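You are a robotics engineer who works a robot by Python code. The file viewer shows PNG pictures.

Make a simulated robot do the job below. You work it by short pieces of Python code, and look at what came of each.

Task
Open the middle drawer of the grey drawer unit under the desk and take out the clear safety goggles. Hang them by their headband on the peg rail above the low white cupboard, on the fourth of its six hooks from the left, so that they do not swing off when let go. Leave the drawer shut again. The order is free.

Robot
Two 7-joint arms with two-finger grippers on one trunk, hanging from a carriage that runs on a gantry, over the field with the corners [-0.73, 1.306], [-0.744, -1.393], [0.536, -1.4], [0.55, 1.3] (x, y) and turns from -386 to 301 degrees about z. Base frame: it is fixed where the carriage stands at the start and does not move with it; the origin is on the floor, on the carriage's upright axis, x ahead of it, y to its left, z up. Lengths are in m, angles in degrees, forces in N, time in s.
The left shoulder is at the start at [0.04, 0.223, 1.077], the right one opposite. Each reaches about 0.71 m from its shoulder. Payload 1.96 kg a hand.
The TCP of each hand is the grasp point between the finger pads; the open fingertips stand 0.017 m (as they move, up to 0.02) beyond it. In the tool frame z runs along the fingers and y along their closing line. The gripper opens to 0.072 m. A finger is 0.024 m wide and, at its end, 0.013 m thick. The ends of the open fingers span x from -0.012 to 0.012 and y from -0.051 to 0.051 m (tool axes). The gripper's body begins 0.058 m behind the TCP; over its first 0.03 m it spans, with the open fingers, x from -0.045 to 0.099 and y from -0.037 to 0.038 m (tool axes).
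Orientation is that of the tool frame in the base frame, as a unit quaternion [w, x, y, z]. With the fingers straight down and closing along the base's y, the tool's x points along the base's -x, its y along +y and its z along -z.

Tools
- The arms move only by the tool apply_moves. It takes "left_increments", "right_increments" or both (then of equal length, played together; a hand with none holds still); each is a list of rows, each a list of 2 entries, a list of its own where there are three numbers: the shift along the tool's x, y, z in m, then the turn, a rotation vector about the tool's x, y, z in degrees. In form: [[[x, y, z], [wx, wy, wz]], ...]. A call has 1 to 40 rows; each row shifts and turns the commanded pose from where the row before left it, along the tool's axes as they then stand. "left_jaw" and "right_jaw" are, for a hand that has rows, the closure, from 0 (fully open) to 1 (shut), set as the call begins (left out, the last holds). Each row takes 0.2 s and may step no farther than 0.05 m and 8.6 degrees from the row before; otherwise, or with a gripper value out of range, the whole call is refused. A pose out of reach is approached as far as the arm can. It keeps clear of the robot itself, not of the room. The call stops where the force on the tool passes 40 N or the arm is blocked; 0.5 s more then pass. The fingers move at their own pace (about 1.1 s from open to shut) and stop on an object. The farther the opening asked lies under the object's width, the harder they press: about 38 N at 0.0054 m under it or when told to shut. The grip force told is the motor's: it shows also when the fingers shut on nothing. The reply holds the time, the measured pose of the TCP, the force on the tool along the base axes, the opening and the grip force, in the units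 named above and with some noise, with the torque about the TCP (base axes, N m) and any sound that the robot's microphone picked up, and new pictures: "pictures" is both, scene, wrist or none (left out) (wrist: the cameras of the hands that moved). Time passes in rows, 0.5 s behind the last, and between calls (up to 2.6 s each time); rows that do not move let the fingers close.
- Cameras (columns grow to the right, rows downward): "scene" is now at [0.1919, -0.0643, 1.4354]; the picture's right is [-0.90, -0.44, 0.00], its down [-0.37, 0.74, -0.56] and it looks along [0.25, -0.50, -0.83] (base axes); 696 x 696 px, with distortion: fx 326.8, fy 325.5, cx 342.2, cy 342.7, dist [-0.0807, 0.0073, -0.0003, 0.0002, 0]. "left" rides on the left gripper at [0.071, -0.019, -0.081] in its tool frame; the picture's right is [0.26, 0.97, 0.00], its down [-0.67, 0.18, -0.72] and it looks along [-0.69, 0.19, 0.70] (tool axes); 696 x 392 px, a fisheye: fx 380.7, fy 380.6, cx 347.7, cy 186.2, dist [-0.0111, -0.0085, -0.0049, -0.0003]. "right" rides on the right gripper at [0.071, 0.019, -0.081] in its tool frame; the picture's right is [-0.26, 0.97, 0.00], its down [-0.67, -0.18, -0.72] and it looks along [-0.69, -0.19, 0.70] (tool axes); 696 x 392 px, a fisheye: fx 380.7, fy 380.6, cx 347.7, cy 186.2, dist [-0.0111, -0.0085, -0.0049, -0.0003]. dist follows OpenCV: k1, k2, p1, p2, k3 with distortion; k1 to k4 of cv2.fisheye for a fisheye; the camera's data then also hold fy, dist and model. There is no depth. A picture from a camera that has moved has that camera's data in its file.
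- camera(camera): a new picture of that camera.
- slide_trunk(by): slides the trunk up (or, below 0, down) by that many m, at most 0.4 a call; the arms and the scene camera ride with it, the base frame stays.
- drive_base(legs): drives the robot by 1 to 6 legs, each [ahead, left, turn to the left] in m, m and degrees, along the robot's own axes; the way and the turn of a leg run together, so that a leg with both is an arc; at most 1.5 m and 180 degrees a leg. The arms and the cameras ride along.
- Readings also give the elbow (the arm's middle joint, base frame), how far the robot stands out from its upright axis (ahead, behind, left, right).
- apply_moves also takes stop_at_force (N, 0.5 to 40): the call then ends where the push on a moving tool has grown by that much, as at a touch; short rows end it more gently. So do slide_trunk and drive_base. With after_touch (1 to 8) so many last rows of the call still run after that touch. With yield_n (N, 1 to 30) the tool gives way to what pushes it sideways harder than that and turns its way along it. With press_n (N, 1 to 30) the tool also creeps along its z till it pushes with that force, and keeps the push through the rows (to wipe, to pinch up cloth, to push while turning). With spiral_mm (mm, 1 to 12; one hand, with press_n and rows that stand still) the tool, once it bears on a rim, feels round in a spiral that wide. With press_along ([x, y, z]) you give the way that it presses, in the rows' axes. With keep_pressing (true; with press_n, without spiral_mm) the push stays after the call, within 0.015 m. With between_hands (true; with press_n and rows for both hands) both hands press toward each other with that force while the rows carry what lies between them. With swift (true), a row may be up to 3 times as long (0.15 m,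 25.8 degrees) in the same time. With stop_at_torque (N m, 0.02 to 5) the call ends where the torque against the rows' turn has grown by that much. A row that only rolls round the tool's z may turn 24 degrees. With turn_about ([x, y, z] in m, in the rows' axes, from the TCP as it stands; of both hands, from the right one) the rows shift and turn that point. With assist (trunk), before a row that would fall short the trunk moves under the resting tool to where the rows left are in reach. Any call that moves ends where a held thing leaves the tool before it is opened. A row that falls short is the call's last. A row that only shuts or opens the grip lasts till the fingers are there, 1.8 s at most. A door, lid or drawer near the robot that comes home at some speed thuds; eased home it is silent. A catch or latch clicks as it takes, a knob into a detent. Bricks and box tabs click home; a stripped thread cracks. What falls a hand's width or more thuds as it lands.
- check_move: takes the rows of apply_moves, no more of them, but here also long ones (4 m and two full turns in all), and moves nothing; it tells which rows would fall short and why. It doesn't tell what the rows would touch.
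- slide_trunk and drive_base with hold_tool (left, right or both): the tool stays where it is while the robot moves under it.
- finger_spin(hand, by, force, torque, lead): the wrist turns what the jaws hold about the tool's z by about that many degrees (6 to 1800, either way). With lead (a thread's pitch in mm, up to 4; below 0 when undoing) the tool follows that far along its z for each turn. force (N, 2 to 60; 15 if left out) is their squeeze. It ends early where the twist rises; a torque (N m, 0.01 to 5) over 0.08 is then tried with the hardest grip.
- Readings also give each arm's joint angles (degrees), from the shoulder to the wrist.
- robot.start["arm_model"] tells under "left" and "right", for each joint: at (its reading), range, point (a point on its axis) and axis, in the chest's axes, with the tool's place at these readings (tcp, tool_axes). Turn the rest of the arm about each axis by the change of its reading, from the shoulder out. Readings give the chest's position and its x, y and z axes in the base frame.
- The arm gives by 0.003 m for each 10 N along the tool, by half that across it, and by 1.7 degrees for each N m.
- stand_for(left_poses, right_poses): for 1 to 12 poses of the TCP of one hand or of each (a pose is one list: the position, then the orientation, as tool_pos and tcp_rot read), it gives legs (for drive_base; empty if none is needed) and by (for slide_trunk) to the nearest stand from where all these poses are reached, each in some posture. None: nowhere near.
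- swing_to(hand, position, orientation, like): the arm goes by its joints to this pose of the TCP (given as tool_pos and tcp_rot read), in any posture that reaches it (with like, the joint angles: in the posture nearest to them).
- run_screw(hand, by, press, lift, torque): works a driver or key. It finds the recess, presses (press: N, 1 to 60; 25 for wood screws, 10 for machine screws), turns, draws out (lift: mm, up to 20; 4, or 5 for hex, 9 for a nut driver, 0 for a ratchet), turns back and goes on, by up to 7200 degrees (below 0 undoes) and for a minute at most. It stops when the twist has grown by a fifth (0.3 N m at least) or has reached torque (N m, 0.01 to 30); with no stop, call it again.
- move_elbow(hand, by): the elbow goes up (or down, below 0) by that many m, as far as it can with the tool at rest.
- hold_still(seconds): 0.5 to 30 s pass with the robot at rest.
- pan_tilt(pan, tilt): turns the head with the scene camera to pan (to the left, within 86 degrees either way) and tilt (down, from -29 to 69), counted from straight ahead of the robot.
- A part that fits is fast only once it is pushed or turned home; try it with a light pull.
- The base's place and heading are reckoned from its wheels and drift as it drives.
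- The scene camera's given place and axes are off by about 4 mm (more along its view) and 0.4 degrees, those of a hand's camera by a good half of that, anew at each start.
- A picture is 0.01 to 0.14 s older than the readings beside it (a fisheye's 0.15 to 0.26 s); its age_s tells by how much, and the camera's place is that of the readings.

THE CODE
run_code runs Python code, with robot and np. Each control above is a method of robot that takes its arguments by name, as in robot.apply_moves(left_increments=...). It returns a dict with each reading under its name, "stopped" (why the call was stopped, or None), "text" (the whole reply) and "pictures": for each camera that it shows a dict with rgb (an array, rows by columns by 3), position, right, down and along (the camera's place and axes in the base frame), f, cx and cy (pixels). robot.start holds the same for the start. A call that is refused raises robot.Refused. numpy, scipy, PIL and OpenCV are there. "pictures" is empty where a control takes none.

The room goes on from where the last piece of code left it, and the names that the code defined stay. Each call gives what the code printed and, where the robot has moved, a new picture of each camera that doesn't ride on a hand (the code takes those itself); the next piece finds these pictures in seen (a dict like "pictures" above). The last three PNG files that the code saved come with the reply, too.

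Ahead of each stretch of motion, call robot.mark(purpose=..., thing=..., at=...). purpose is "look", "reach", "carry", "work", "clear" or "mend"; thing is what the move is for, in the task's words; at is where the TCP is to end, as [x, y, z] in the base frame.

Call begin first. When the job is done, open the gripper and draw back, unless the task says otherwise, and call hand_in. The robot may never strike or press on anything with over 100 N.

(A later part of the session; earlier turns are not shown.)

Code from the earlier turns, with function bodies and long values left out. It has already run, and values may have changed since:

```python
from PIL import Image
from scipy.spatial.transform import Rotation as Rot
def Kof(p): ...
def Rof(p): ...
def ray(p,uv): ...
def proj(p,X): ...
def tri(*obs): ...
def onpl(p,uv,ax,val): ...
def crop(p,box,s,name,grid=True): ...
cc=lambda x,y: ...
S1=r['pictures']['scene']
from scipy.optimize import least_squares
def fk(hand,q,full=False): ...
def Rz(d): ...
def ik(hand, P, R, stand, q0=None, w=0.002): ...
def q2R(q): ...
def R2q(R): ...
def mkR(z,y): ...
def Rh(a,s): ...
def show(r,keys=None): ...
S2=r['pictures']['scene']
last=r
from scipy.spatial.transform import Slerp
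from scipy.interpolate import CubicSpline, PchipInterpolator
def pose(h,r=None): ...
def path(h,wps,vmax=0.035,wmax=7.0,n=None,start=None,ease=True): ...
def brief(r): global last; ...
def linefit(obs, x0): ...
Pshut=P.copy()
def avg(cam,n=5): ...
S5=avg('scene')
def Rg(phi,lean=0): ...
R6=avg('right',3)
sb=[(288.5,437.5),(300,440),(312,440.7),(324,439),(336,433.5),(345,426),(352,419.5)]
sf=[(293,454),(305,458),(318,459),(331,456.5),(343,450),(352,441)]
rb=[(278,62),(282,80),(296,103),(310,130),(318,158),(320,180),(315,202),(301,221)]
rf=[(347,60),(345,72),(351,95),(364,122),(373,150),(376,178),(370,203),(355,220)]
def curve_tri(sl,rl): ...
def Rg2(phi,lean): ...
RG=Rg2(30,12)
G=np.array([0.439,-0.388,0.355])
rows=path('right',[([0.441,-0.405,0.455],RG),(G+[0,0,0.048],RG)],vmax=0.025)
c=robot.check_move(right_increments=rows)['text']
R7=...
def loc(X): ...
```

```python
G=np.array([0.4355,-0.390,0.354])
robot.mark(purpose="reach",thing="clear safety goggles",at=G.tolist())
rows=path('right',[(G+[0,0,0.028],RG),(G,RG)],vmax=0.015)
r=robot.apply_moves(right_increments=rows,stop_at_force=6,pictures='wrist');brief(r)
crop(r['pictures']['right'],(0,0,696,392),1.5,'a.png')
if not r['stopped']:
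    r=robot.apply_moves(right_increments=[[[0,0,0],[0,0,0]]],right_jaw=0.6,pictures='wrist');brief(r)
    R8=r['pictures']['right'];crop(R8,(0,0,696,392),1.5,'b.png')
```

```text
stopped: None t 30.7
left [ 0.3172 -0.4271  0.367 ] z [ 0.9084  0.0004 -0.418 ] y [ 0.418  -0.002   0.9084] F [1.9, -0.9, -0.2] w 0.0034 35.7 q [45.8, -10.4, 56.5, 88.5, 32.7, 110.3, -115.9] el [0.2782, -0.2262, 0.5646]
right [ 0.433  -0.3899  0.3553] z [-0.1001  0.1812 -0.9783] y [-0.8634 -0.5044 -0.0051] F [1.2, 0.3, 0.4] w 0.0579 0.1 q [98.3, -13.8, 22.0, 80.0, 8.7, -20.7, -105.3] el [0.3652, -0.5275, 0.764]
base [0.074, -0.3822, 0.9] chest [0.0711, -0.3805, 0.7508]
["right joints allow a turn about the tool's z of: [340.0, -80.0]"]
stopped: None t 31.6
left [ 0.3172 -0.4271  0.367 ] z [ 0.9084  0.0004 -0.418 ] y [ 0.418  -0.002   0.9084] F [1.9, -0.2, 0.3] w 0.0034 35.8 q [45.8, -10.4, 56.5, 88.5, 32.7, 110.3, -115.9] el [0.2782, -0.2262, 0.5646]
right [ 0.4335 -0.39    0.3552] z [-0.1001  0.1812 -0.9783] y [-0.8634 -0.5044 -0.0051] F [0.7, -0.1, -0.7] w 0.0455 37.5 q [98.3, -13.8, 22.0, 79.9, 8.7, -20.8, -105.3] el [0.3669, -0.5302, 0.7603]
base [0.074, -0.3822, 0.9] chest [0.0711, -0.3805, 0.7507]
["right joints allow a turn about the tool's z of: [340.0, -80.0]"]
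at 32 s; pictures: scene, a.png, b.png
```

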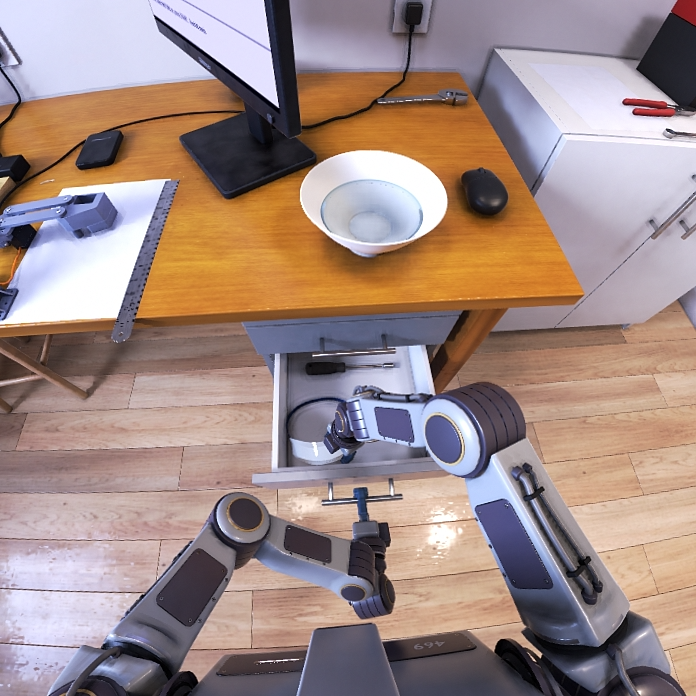

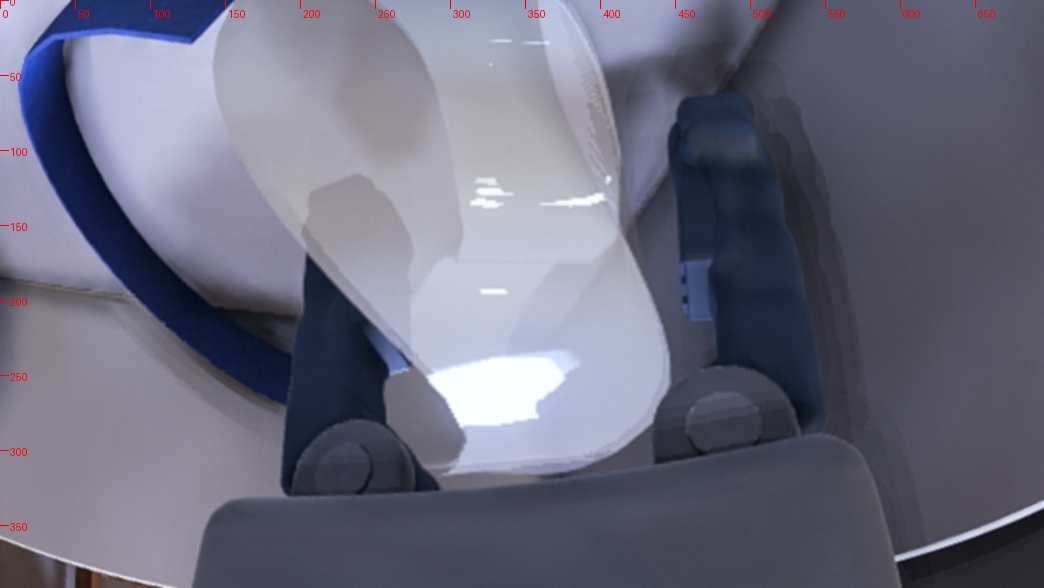

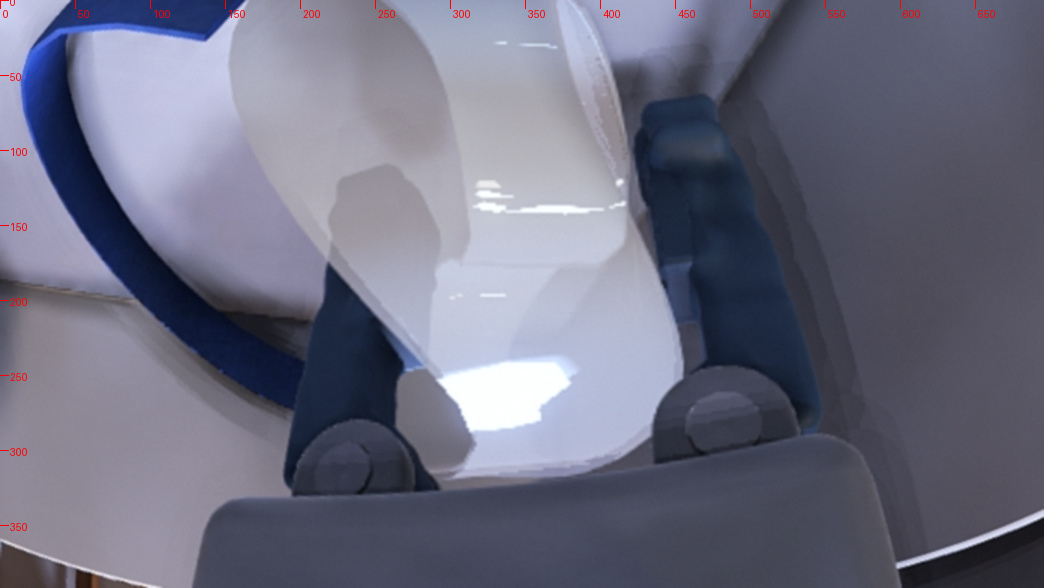

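```python
P,R=pose('right');Pg,Rgr=P.copy(),R.copy()
tgt=P+[0.0,-0.04,0.165]
rows=path('right',[(P+[0.003,-0.008,0.04],None),(tgt,None)],vmax=0.025)
c=robot.check_move(right_increments=rows)['text'];print(c)
if c.startswith('every'):
    robot.mark(purpose="carry",thing="clear safety goggles",at=tgt.tolist())
    r=robot.apply_moves(right_increments=rows,pictures='both');brief(r)
    R9=r['pictures']['right'];S9=r['pictures']['scene'];crop(R9,(0,0,696,392),1.5,'a.png');crop(S9,(250,340,450,500),5,'b.png')
```

```text
every row is in reach
stopped: None t 33.9
left [ 0.3172 -0.4271  0.3669] z [ 0.9071 -0.0027 -0.4209] y [ 0.4209 -0.0016  0.9071] F [2.3, -0.9, 0.0] w 0.0034 36.0 q [46.0, -10.3, 56.4, 88.7, 32.7, 110.1, -115.8] el [0.2819, -0.2247, 0.5655]
right [ 0.4345 -0.432   0.5198] z [-0.1028  0.1807 -0.9782] y [-0.8638 -0.5038 -0.0023] F [-0.2, 0.3, -1.0] w 0.0455 38.0 q [130.7, -1.6, 27.9, 104.4, 9.2, -31.0, -103.7] el [0.3267, -0.5815, 0.9042]
base [0.074, -0.3822, 0.9] chest [0.0711, -0.3806, 0.7505]
["right joints allow a turn about the tool's z of: [300.0, -80.0]"]
at 34 s; pictures: scene, a.png, b.png
```

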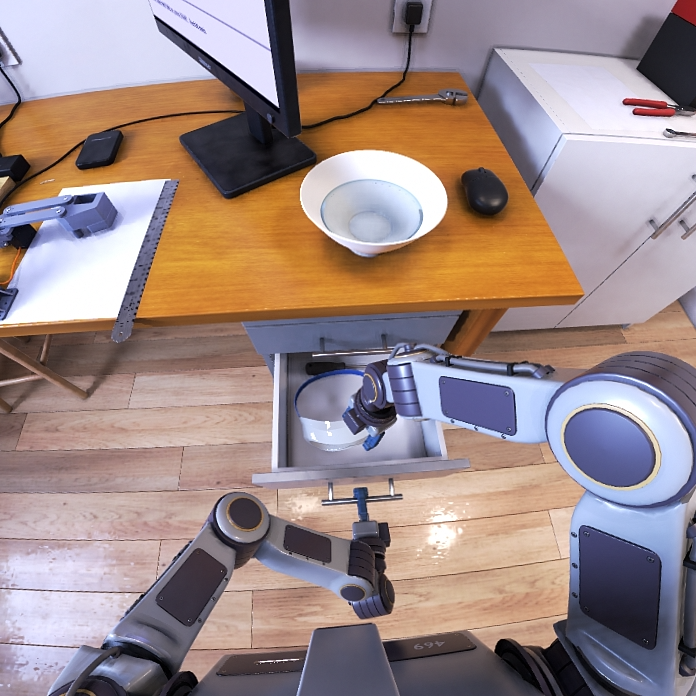

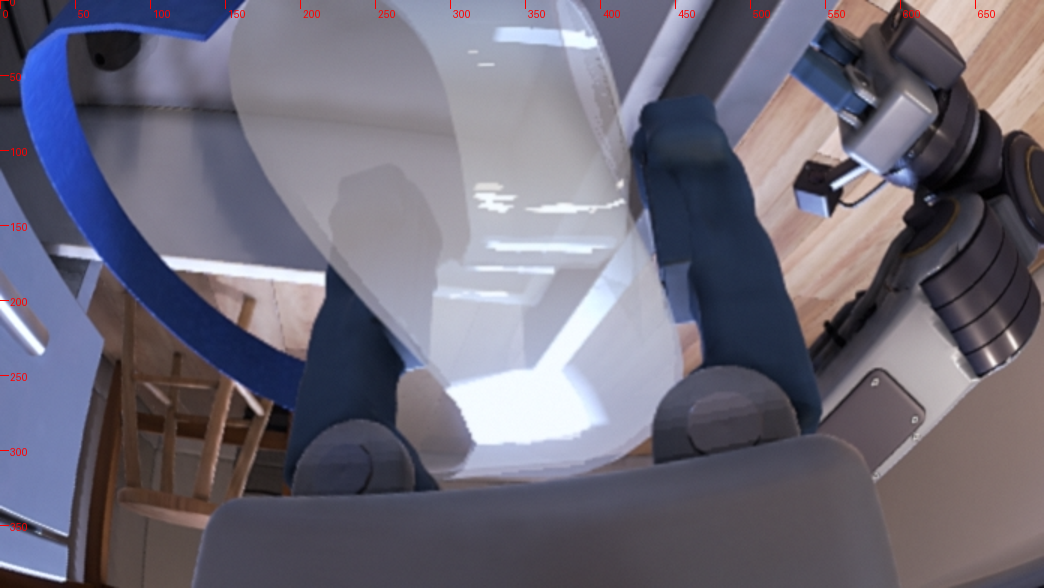

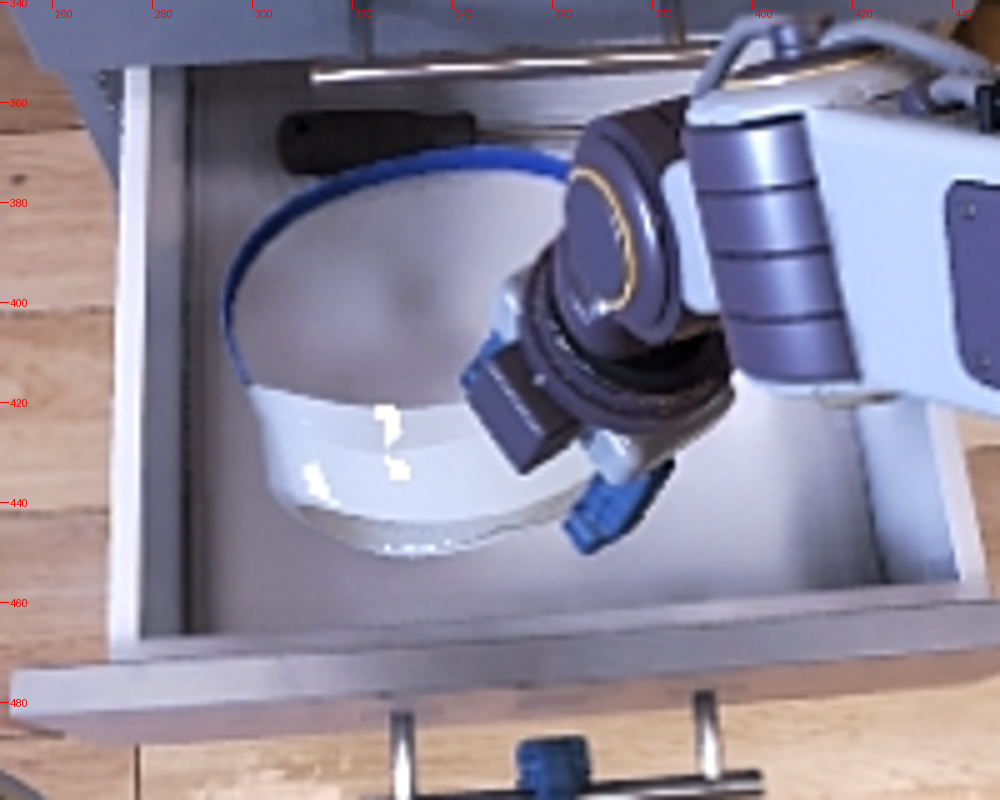

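```python
Z=[[0,0,0],[0,0,0]]
P,R=pose('right')
rr=path('right',[(P+[-0.012,-0.05,0.022],None),([0.36,-0.68,0.545],None)],vmax=0.03)
lr=[Z]*4+path('left',[(Pshut+[-0.012,0,0],None)],vmax=0.02)
rr=rr+[Z]*(len(lr)-len(rr))
c=robot.check_move(left_increments=lr,right_increments=rr)['text'];print(c)
if c.startswith('every'):
    robot.mark(purpose="work",thing="middle drawer",at=Pshut.tolist())
    r=robot.apply_moves(left_increments=lr,right_increments=rr);brief(r)
    if not r['stopped']:
        P,R=pose('left');n=6;step=(Pshut[0]+0.006-P[0])/n
        r=robot.apply_moves(left_increments=[[(R.T@np.array([step,0,0])).tolist(),[0,0,0]]]*n,stop_at_force=7,pictures='both');brief(r)
        crop(r['pictures']['left'],(0,0,696,392),1.5,'a.png');crop(r['pictures']['scene'],(230,300,480,470),4,'b.png')
```

```text
every row is in reach
stopped: None t 39.0
left [ 0.5671 -0.4275  0.3675] z [ 0.9071 -0.0027 -0.4209] y [ 0.4209 -0.0016  0.9071] F [-0.5, 0.2, 0.1] w 0.0028 36.0 q [64.2, -19.0, 47.8, 44.5, 21.2, 56.9, -121.9] el [0.3156, -0.2583, 0.6311]
right [ 0.3582 -0.6785  0.544 ] z [-0.1045  0.1816 -0.9778] y [-0.8638 -0.5039 -0.0013] F [0.0, 0.0, -1.1] w 0.0455 37.8 q [154.4, 24.2, -13.0, 127.2, 8.9, -30.6, -145.0] el [0.242, -0.7138, 0.9512]
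base [0.074, -0.3822, 0.9] chest [0.0705, -0.3809, 0.7516]
["left joints allow a turn about the tool's z of: [60.0, -180.0]", "right joints allow a turn about the tool's z of: [330.0, -30.0]"]
stopped: stopped in row 4 (left hand): the force on the tool changed by as much as was asked; the commanded pose now lies on the row's line, as far along as the tool got t 40.3
left [ 0.5825 -0.4274  0.3677] z [ 0.9071 -0.0027 -0.4209] y [ 0.4209 -0.0016  0.9071] F [9.7, -1.5, -0.4] w 0.0028 35.9 q [62.2, -19.3, 48.8, 39.3, 17.1, 54.1, -127.1] el [0.312, -0.2602, 0.6259]
right [ 0.3619 -0.6812  0.5455] z [-0.1011  0.1795 -0.9786] y [-0.8634 -0.5046 -0.0034] F [0.1, 0.3, -2.0] w 0.0455 37.7 q [154.2, 24.2, -13.0, 127.1, 8.9, -30.4, -145.1] el [0.242, -0.7138, 0.9512]
base [0.0741, -0.3822, 0.9] chest [0.0733, -0.3808, 0.7526]
["left joints allow a turn about the tool's z of: [60.0, -170.0]", "stopped in row 4 (left hand): the force on the tool changed by as much as was asked; the commanded pose now lies on the row's line, as far along as the tool got"]
at 40 s; pictures: scene, a.png, b.png
```

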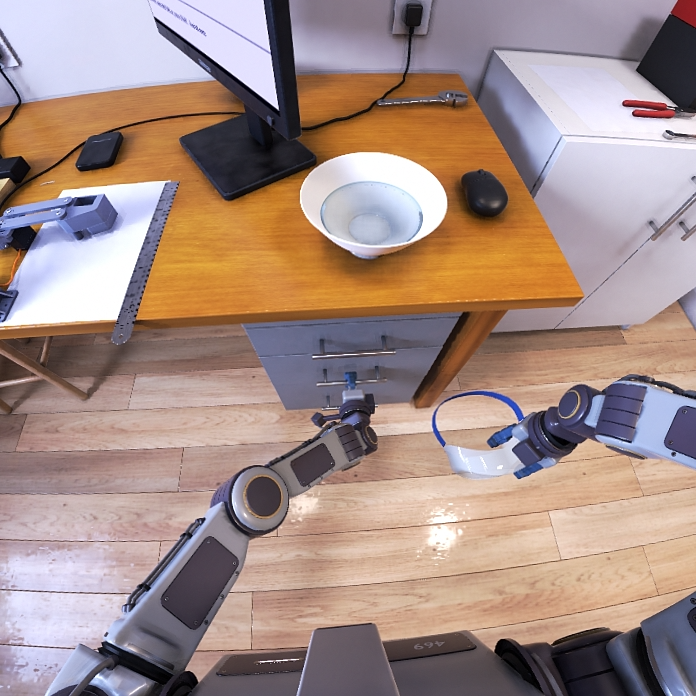

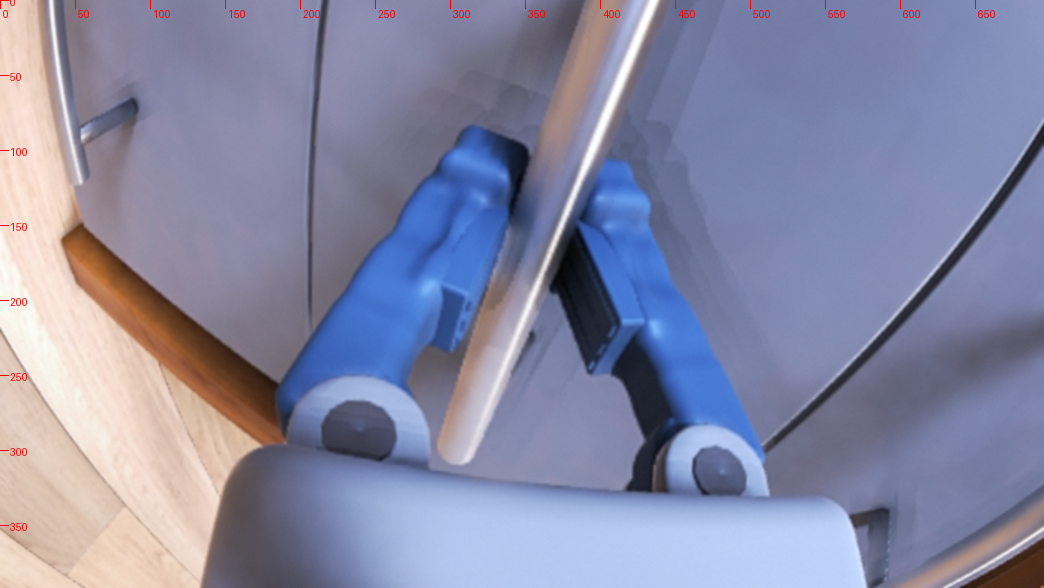

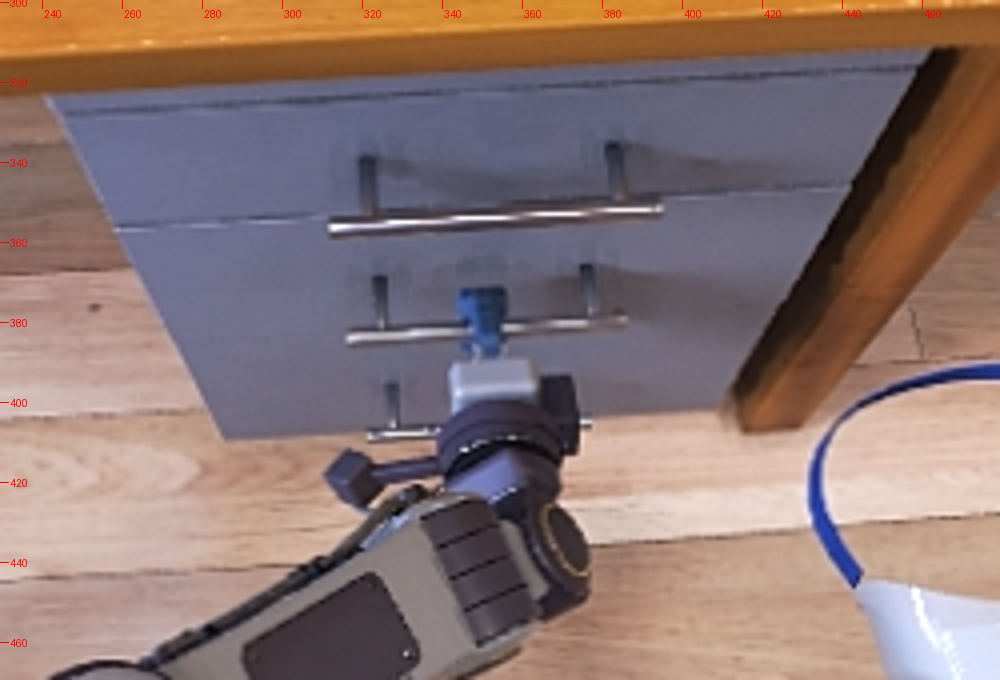

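```python
S10=avg('scene',3);P10,R10=pose('right')
crop(S10,(420,380,570,490),8,'a.png')
crop(R9,(0,0,320,300),3.5,'b.png')
```

```text
at 40 s; pictures: a.png, b.png
```

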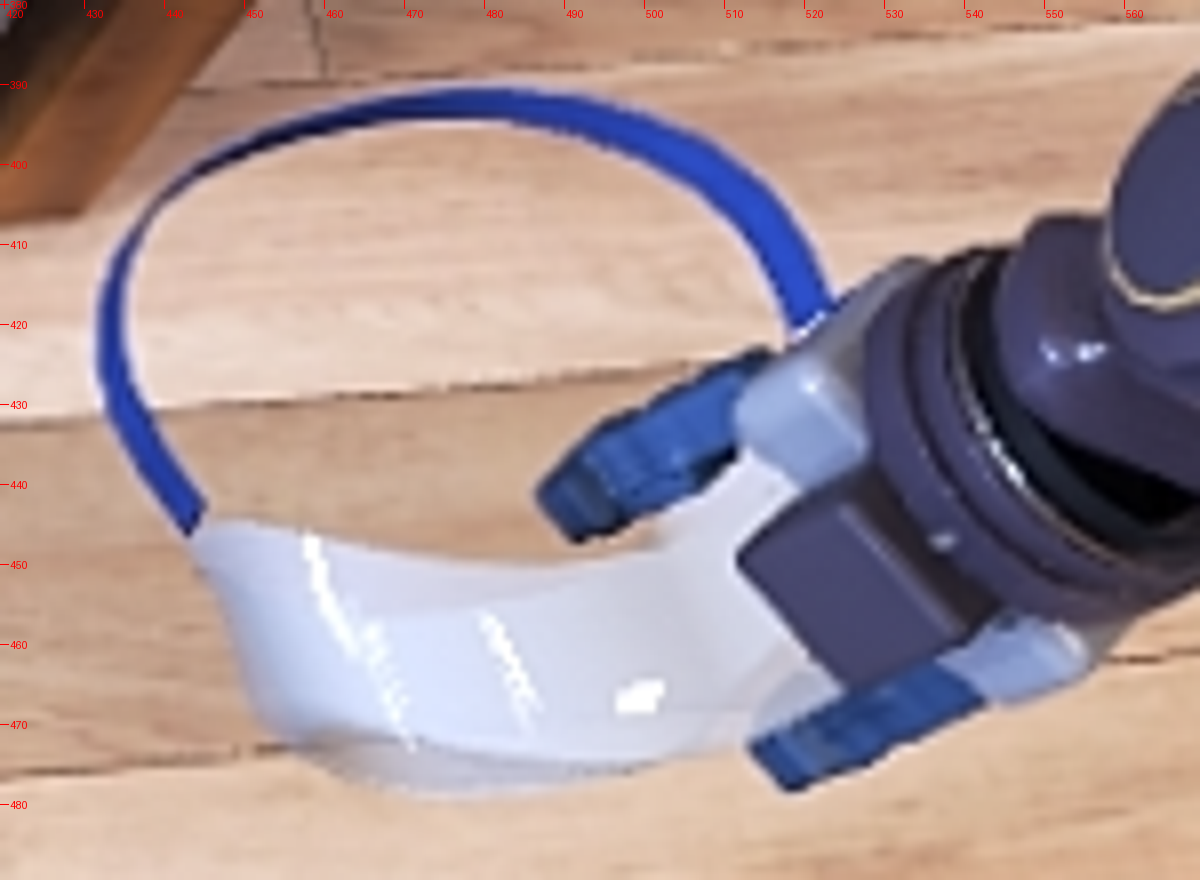

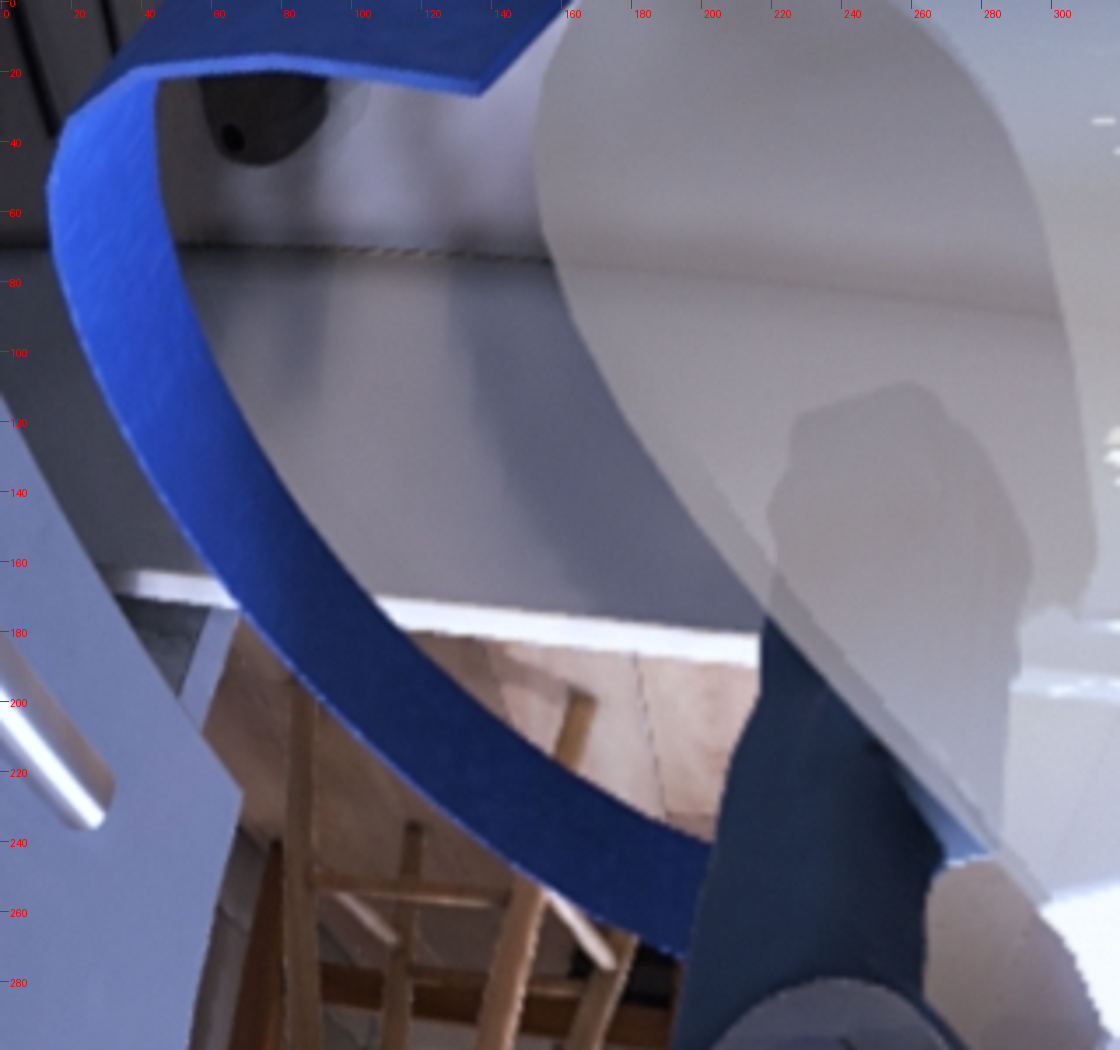

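```python
def tocam(p,P,R):
    M=Rgr@R.T;q=dict(p);q['position']=M@(np.array(p['position'])-P)+Pg
    for k in('right','down','along'): q[k]=M@np.array(p[k])
    return q
P9=np.array([0.4345,-0.432,0.5198]);R9t=mkR([-0.1028,0.1807,-0.9782],[-0.8638,-0.5038,-0.0023])
cS10=tocam(S10,P10,R10);cS9=tocam(S9,P9,R9t);cR9=tocam(R9,P9,R9t)
obs=[(cS10,0,[(444,444.5),(437.5,435.5),(433.2,424),(434.5,413),(440,403.5),(450,397.3),(463,393.7),(478,392.2),(493,394),(506,399.5),(515,408),(520.5,418)]),
(cS9,0,[(299,416),(295,408),(295.3,398),(301,387),(313,378),(328,372.7),(343,371),(356,372)]),
(cR9,1,[(137,26),(107,21),(78,17),(43,20),(19,35),(14,56),(21,95),(40,134),(68,174),(100,207),(145,245),(195,273)]),
(cR9,-1,[(45,40),(52,80),(69,120),(92,153),(120,186),(160,218),(200,240)])]
def ell(v,t,side=0):
    Rm=Rot.from_euler('zyx',v[3:6],degrees=True).as_matrix()
    return v[:3]+np.c_[v[6]*np.cos(t),v[7]*np.sin(t),np.full_like(t,side*v[8])]@Rm.T
tt=np.linspace(-2.2,2.2,900)
def f(v):
    out=[]
    for p,s,uvs in obs:
        X=ell(v,tt,s)
        for uv in uvs:
            o,d=ray(p,uv);D=X-o;dist=np.linalg.norm(D-np.outer(D@d,d),axis=1);out.append(dist.min())
    return np.r_[out,(v[4:6])*0.0001]
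s=least_squares(f,[0.485,-0.345,0.338,13,0,0,0.07,0.08,0.009],x_scale=[.01]*3+[5]*3+[.01]*3,diff_step=None)
EV=s.x;print(EV,np.abs(f(EV)).max())
print('joins',onpl(cS10,(444,444.5),2,0.338),onpl(cS9,(299.5,416.5),2,0.338),onpl(cR9,(137,26),2,0.347))
print('apex',ell(EV,np.array([0.])))
```

```text
[ 0.4976 -0.3466  0.3372 12.9599 20.6362 -2.4546  0.0693  0.0821  0.0091] 0.0026528518290322564
joins [ 0.4636 -0.2769  0.338 ] [ 0.4646 -0.2741  0.338 ] [ 0.4918 -0.4244  0.347 ]
apex [[ 0.5608 -0.3321  0.3127]]
at 40 s; pictures: none, as the robot has not moved
```

```python
obsA=obs
obsB=[(S5,0,[(288.5,437),(285,424),(288,414),(300,404),(313,398.7),(326,397),(337,398),(345,401.5),(350.5,409),(352.3,418)]),
(R6,1,[(272,58.5),(255,53.5),(234,51.5),(216,57),(204,70),(198.5,92),(202,126),(272,211),(287,213)]),
(R6,-1,[(283,49),(265,43),(247,40),(228,44),(208,85),(211,122),(272,195),(293,198)]),
(R7,1,[(80,20),(86,55),(102,95),(130,137),(165,170),(200,190)]),
(R7,-1,[(101,20),(108,55),(124,90),(150,125),(180,149),(200,161)])]
obs=obsB
s=least_squares(f,[0.485,-0.345,0.338,13,0,0,0.07,0.08,0.009],x_scale=[.01]*3+[5]*3+[.01]*3);print(s.x,np.abs(f(s.x)).max(),np.sqrt(np.mean(f(s.x)**2)));EB=s.x
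print('apex',ell(EB,np.array([0.])))
obs=obsA+obsB
s=least_squares(f,EB,x_scale=[.01]*3+[5]*3+[.01]*3);print(s.x,np.abs(f(s.x)).max(),np.sqrt(np.mean(f(s.x)**2)));EC=s.x
print('apex',ell(EC,np.array([0.])))
from PIL import ImageDraw
def overlay(p,X,name,s=2,box=None):
    box=box or (0,0,p['rgb'].shape[1],p['rgb'].shape[0])
    im=Image.fromarray(p['rgb']).crop(box).resize((int((box[2]-box[0])*s),int((box[3]-box[1])*s)),Image.BICUBIC);d=ImageDraw.Draw(im)
    for u,v in proj(p,X): u=(u-box[0]+.5)*s;v=(v-box[1]+.5)*s;d.ellipse([u-1.5,v-1.5,u+1.5,v+1.5],fill=(255,0,0))
    im.save(name)
t=np.linspace(-1.9,1.9,60);X=np.r_[ell(EC,t,1),ell(EC,t,-1)]
overlay(R6,X,'a.png',4,(170,20,410,240));overlay(cR9,X,'b.png',2)
```

```text
[ 0.5    -0.3427  0.3345 11.9109 14.8639 -2.4841  0.0628  0.0829  0.0088] 0.004283857666809264 0.0015187968809506037
apex [[ 0.5594 -0.3304  0.3182]]
[ 0.4991 -0.345   0.3363 11.6687 18.7805 -2.4246  0.0665  0.0816  0.0087] 0.004155968194435976 0.001665470714134385
apex [[ 0.5607 -0.3325  0.3148]]
at 40 s; pictures: a.png, b.png
```

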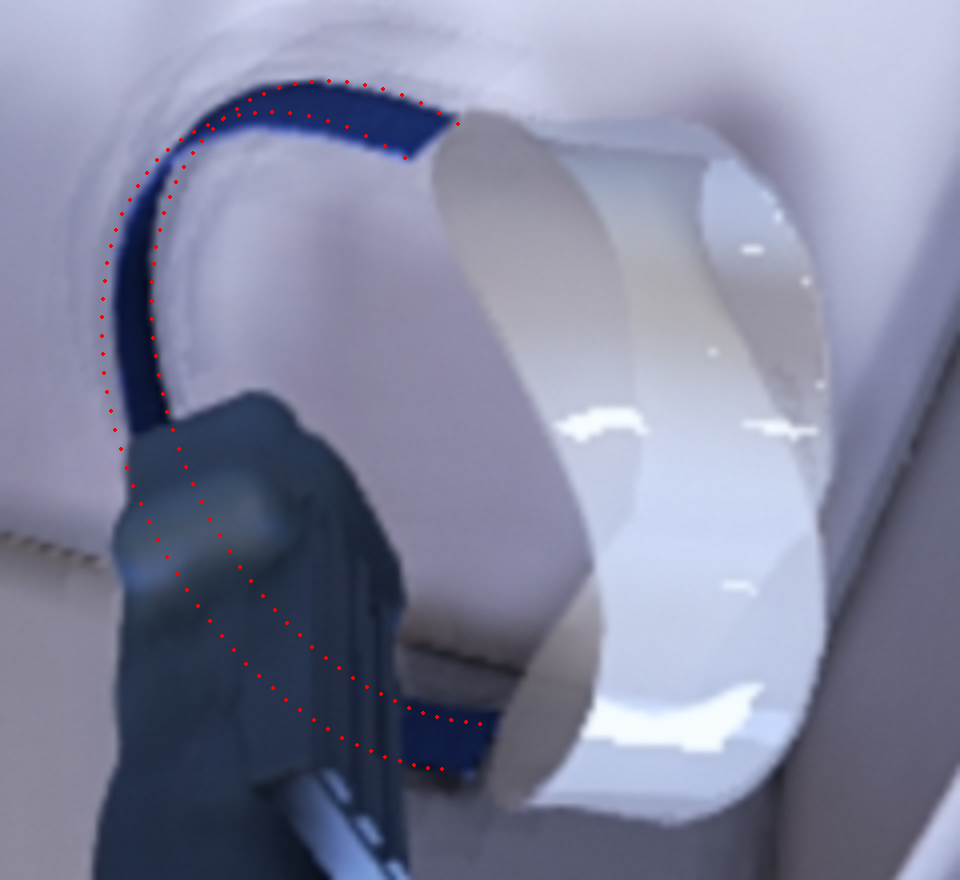

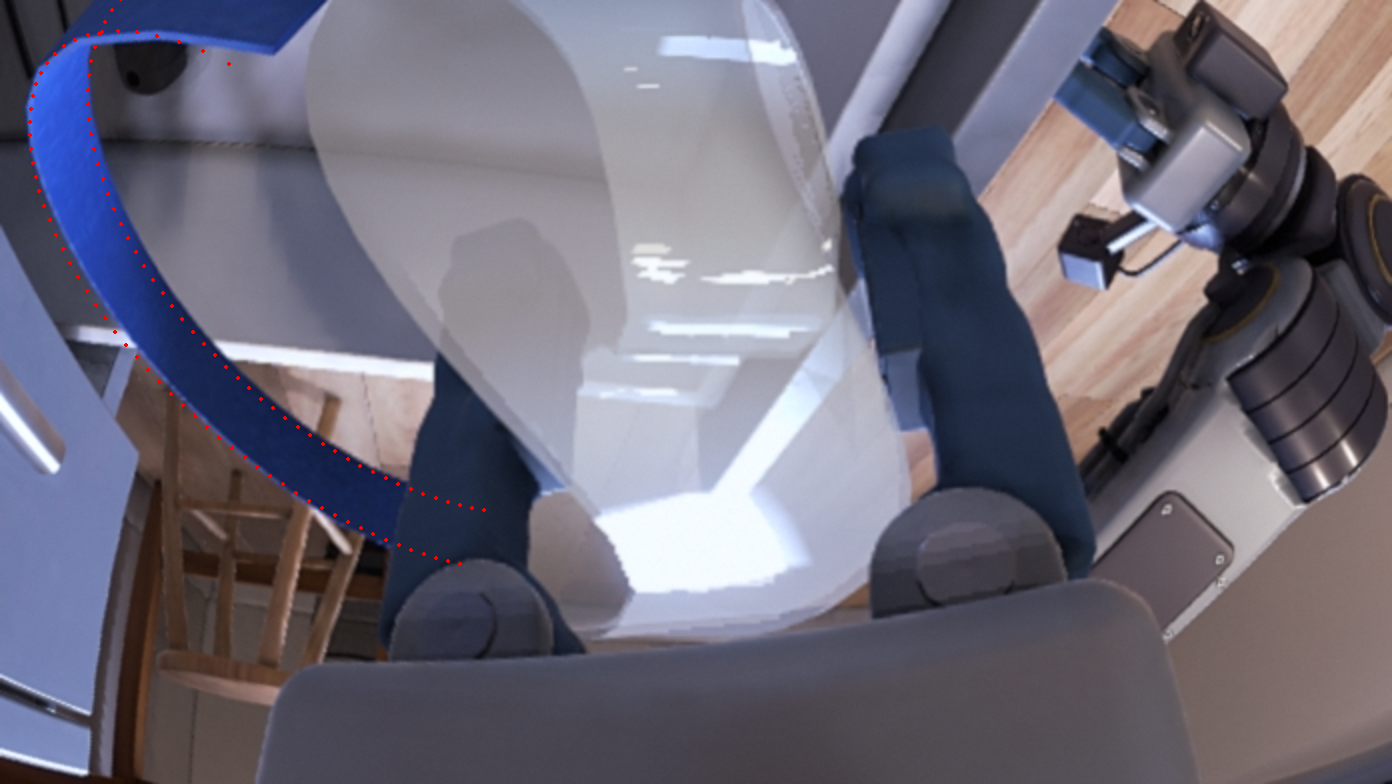

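```python
print('cup front-left top',tri((S1,(351,414)),(S2,(287,481))),'front-right',tri((S1,(451,350)),(S2,(433,382))))
print('toolbox front-left top',tri((S1,(378,342)),(S2,(338,371))),'bottom',tri((S1,(379,368)),(S2,(341,407))),'right top',tri((S1,(426,314)),(S2,(403,336))))
print('door handle',tri((S1,(412,393)),(S2,(377,438))))
a=np.array([np.cos(np.radians(12)),np.sin(np.radians(12)),0]);u=np.array([0,0,1.]);l=np.cross(u,a)
def Mh(tilt):
    t=np.radians(tilt);A=np.array([-np.sin(t),0,np.cos(t)]);U=-np.array([np.cos(t),0,np.sin(t)]);return np.c_[A,np.cross(U,A),U]@np.c_[a,l,u].T
apex=np.array([0.5607,-0.3325,0.315]);M=Mh(5);RHang=M@Rgr;off=M@(apex-Pg);print(RHang,off)
for st in [(0.50,-1.2,0,1.152),(0.51,-1.15,0,1.152),(0.48,-1.2,0,1.152)]:
    q=np.array(last['right_joint angles']);print(st)
    P0=np.array([st[0]+0.29,st[1]-0.30,0.945]);P1=np.array([1.09,-1.335,1.255]);sl=Slerp([0,1],Rot.from_matrix([R10,RHang]))
    for t in np.linspace(0,1,6):
        q,e,ea,pts=ik('right',P0+(P1-P0)*t,sl(t).as_matrix(),st,q);print(q.round(0),round(e,3),round(ea,1),pts[3])
    q,e,ea,pts=ik('right',[1.2,-1.335,1.25],RHang,st,q);print(q.round(0),round(e,3),round(ea,1),pts[3])
P,R=pose('left')
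lw=[(P+[-0.055,0,0.02],None),([0.335,-0.29,0.41],Rh(60,1))]
rows=path('left',lw);print(len(rows),robot.check_move(left_increments=rows)['text'])
```

```text
cup front-left top (array([ 0.8754, -0.8445,  0.7895]), [0.0018, 0.0018]) front-right (array([ 0.8259, -1.573 ,  0.828 ]), [0.002, 0.002])
toolbox front-left top (array([ 1.0751, -1.2694,  0.9017]), [0.0051, 0.0051]) bottom (array([ 1.0245, -1.2249,  0.7876]), [0.0031, 0.0031]) right top (array([ 1.0017, -1.6001,  0.979 ]), [0.0002, 0.0002])
door handle (array([ 0.8516, -1.2388,  0.7176]), [0.0043, 0.0043])
[[ 0.1793  0.0878  0.9799]
 [-0.9286 -0.3139  0.1981]
 [ 0.325  -0.9454  0.0253]] [0.0282 0.0298 0.1394]
(0.5, -1.2, 0, 1.152)
[ 154.   24.  -12.  126.    9.  -31. -145.] 0.0 0.0 [ 0.6696 -1.5328  1.3513]
[ 165.   24.   -7.  128.    6.  -23. -139.] 0.0 0.0 [ 0.6274 -1.5312  1.3739]
[ 167.    4.  -15.  126.  -21.  -10. -127.] 0.0 0.0 [ 0.6245 -1.4496  1.3986]
[ 167.   -2.  -11.  121.  -25.    5. -119.] 0.0 0.0 [ 0.6251 -1.4187  1.3998]
[ 163.   -6.   -5.  112.  -19.   21. -112.] 0.0 0.0 [ 0.6413 -1.3998  1.3926]
[ 155.   -9.    1.   97.   -8.   34. -106.] 0.0 0.0 [ 0.6753 -1.3833  1.3729]
[ 128.   -6.   -1.   53.   -7.   17. -106.] 0.0 0.0 [ 0.7609 -1.3944  1.2901]
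(0.51, -1.15, 0, 1.152)
[ 154.   24.  -12.  126.    9.  -31. -145.] 0.0 0.0 [ 0.6796 -1.4828  1.3513]
[ 166.   25.   -9.  128.    6.  -24. -141.] 0.0 0.0 [ 0.6339 -1.485   1.3734]
[ 167.    5.  -19.  126.  -24.  -12. -130.] 0.0 0.0 [ 0.6337 -1.4055  1.3981]
[ 167.    0.  -18.  122.  -30.    4. -124.] 0.0 0.0 [ 0.6344 -1.3817  1.3999]
[ 164.   -1.  -12.  114.  -26.   20. -120.] 0.0 0.0 [ 0.6489 -1.3731  1.3947]
[ 156.   -2.   -6.  100.  -19.   35. -115.] 0.0 0.0 [ 0.6807 -1.3645  1.379 ]
[ 131.   -0.   -4.   60.  -14.   20. -110.] 0.0 0.0 [ 0.7636 -1.3724  1.3038]
(0.48, -1.2, 0, 1.152)
[ 154.   24.  -12.  126.    9.  -31. -145.] 0.0 0.0 [ 0.6496 -1.5328  1.3513]
[ 164.   24.   -6.  127.    6.  -23. -138.] 0.0 0.0 [ 0.6102 -1.5309  1.3729]
[ 167.   33.    9.  125.   16.  -11. -136.] 0.0 0.0 [ 0.5966 -1.5594  1.362 ]
[ 163.   29.   16.  119.   13.    3. -133.] 0.0 0.0 [ 0.6117 -1.5419  1.3666]
[ 156.   23.   22.  108.    8.   18. -132.] 0.0 0.0 [ 0.6432 -1.5137  1.3646]
[ 145.   14.   26.   90.    3.   31. -133.] 0.0 0.0 [ 0.6861 -1.4745  1.348 ]
[ 118.    3.   26.   39.   -2.    9. -133.] 0.0 0.0 [ 0.7614 -1.4243  1.254 ]
11 every row is in reach
at 40 s; pictures: scene
```

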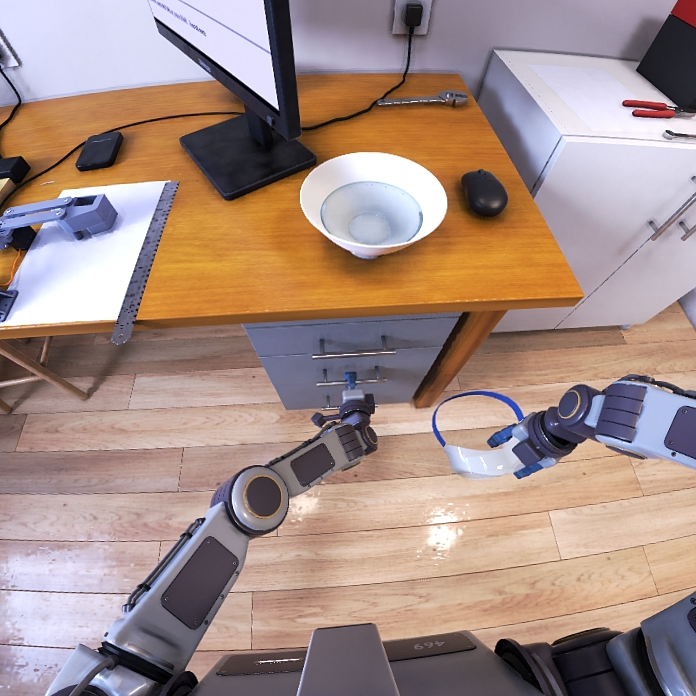

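```python
robot.mark(purpose="clear",thing="handle of the middle drawer",at=[0.345,-0.31,0.40])
r=robot.apply_moves(left_increments=[Z],left_jaw=0.52);brief(r)
P,R=pose('left')
rows=path('left',[(P+[-0.055,0,0.02],None),([0.345,-0.31,0.40],Rh(55,1))],vmax=0.03)
r=robot.apply_moves(left_increments=rows,pictures='scene');brief(r)
S11=r['pictures']['scene'];crop(S11,(290,310,420,420),8,'a.png')
```

```text
stopped: None t 42.2
left [ 0.5804 -0.4266  0.367 ] z [ 0.9071 -0.0027 -0.4209] y [ 0.4209 -0.0016  0.9071] F [0.9, 0.0, 0.3] w 0.0352 0.2 q [62.1, -19.5, 48.5, 38.6, 17.0, 53.6, -127.1] el [0.312, -0.2602, 0.6259]
right [ 0.3596 -0.6788  0.5442] z [-0.1011  0.1797 -0.9785] y [-0.8639 -0.5037 -0.0033] F [-0.8, 0.4, 0.1] w 0.0455 37.9 q [154.1, 24.2, -12.9, 127.1, 8.9, -30.4, -145.0] el [0.242, -0.7138, 0.9512]
base [0.074, -0.3822, 0.9] chest [0.0703, -0.3814, 0.7515]
["left joints allow a turn about the tool's z of: [50.0, -150.0]", 'heard: click']
stopped: None t 45.1
left [ 0.34   -0.3108  0.4009] z [ 0.5754 -0.0009 -0.8179] y [0.8179 0.0018 0.5754] F [0.6, 0.1, 0.1] w 0.0352 0.1 q [19.3, 27.0, 114.4, 124.1, 51.8, 94.7, -150.4] el [0.1969, -0.0605, 0.524]
right [ 0.3597 -0.679   0.5443] z [-0.1011  0.1797 -0.9785] y [-0.8639 -0.5037 -0.0033] F [-1.6, -0.2, -0.7] w 0.0455 38.1 q [154.0, 24.2, -12.9, 127.1, 8.9, -30.3, -145.0] el [0.2452, -0.7155, 0.9504]
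base [0.074, -0.3822, 0.9] chest [0.0712, -0.381, 0.7528]
["left joints allow a turn about the tool's z of: [30.0, -360.0]"]
at 45 s; pictures: scene, a.png
```

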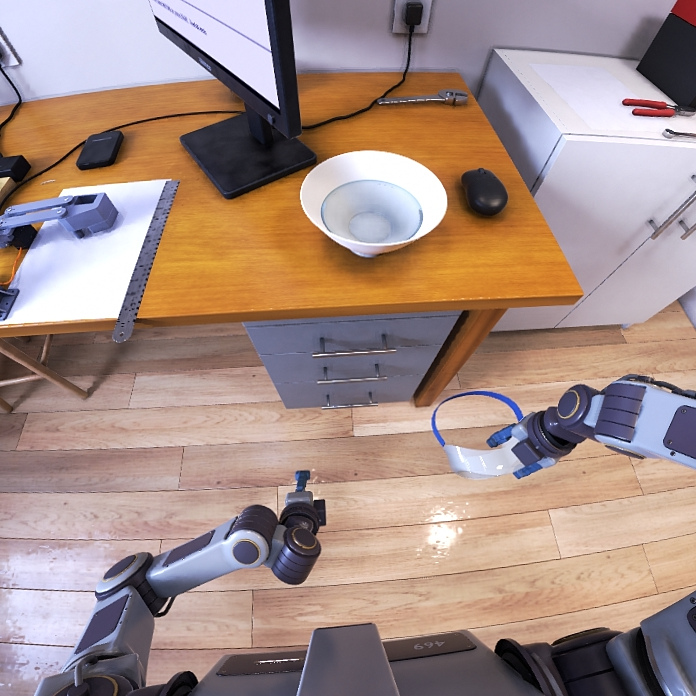

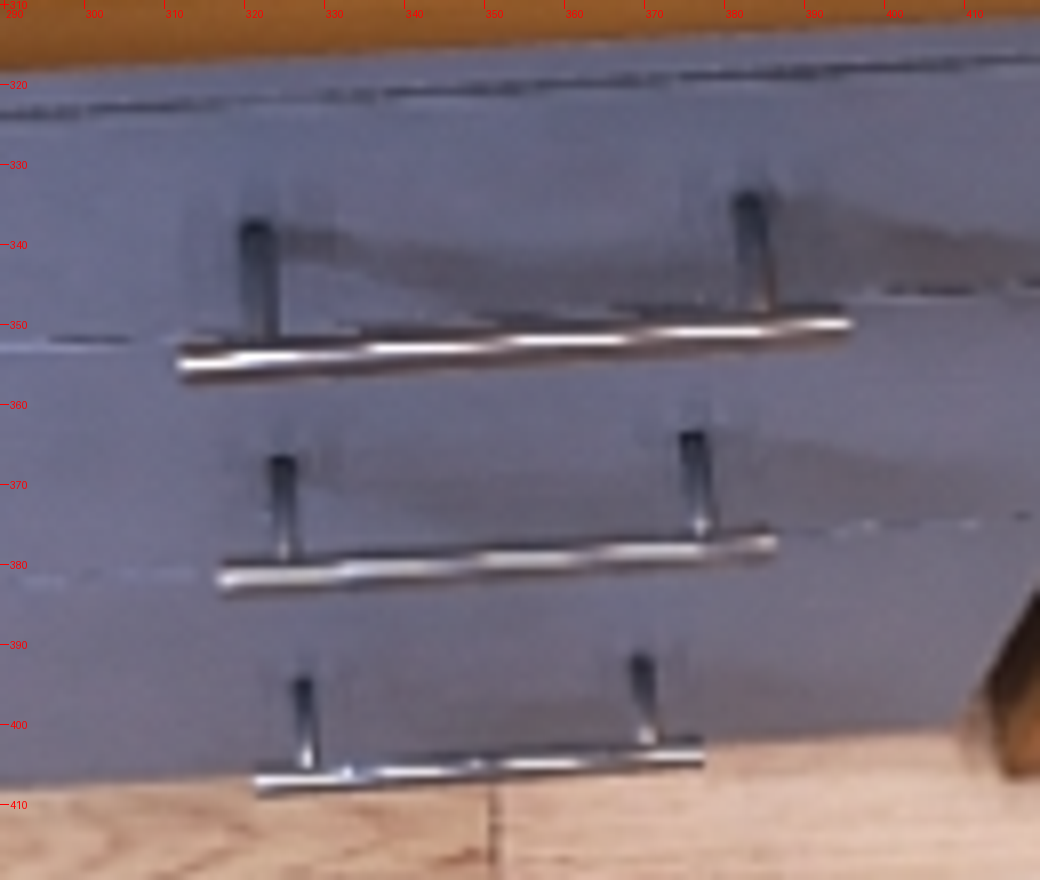

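```python
robot.mark(purpose="carry",thing="clear safety goggles",at=[1.19,-1.335,1.22])
r=robot.slide_trunk(by=0.4);print(r['stopped'])
if not r['stopped']:
    r=robot.slide_trunk(by=0.1);print(r['stopped'])
if not r['stopped']:
    r=robot.pan_tilt(pan=-14,tilt=36);brief(r);S12=r['pictures']['scene'];Image.fromarray(S12['rgb']).save('a.png')
    x,y,h=r['robot x, y, heading'];d=Rz(h).T@np.array([0.49-x,-1.18-y,0])
    r=robot.drive_base(legs=[[float(d[0]),float(d[1]),0]]);brief(r)
    S13=avg('scene',3)
```

```text
None
None
stopped: None t 53.7
left [ 0.3404 -0.3108  0.9008] z [ 0.5747  0.0009 -0.8184] y [0.8184 0.0027 0.5747] F [0.0, 0.2, -0.2] w 0.0352 0.1 q [18.8, 26.8, 115.0, 124.1, 52.1, 94.9, -150.7] el [0.1993, -0.0605, 1.0228]
right [ 0.3595 -0.6795  1.0453] z [-0.1011  0.1797 -0.9785] y [-0.8639 -0.5037 -0.0033] F [0.4, 0.1, -2.0] w 0.0455 37.9 q [154.1, 24.1, -12.9, 127.2, 8.7, -30.3, -144.9] el [0.2405, -0.7136, 1.4509]
base [0.074, -0.3822, 0.9] chest [0.0701, -0.3815, 1.2535]
[]
stopped: None t 58.5
left [ 0.7522 -1.1212  0.9007] z [ 0.5735 -0.0083 -0.8192] y [ 0.8191 -0.0122  0.5736] F [0.1, -0.4, 0.6] w 0.0352 0.1 q [18.8, 26.8, 115.1, 124.2, 52.1, 94.9, -150.7] el [0.613, -0.8704, 1.0242]
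right [ 0.7628 -1.4917  1.045 ] z [-0.098   0.1824 -0.9783] y [-0.8749 -0.4843 -0.0027] F [1.3, 1.2, -1.2] w 0.0455 37.7 q [154.2, 24.1, -13.0, 127.2, 8.8, -30.4, -145.0] el [0.6448, -1.5261, 1.4513]
base [0.4816, -1.1837, -0.4] chest [0.4826, -1.1864, 1.2521]
[]
at 59 s; pictures: scene, a.png
```

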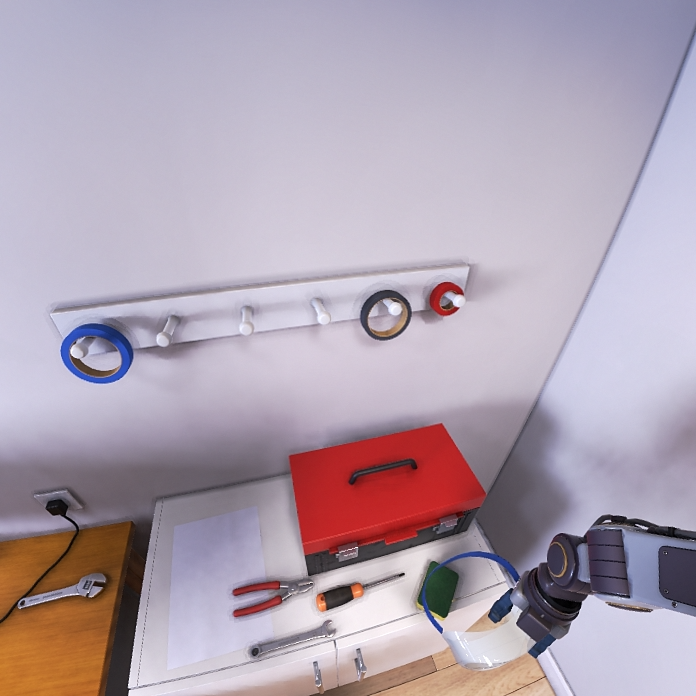

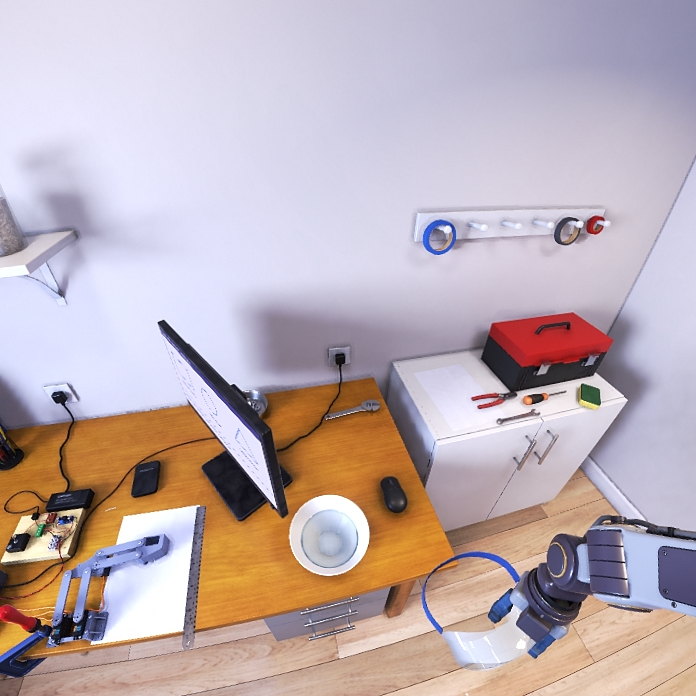

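```python
crop(S13,(225,260,485,355),5,'a.png');crop(S12,(460,195,620,255),8,'b.png')
R13=robot.camera(camera='right')['pictures']['right']
```

```text
at 59 s; pictures: a.png, b.png
```

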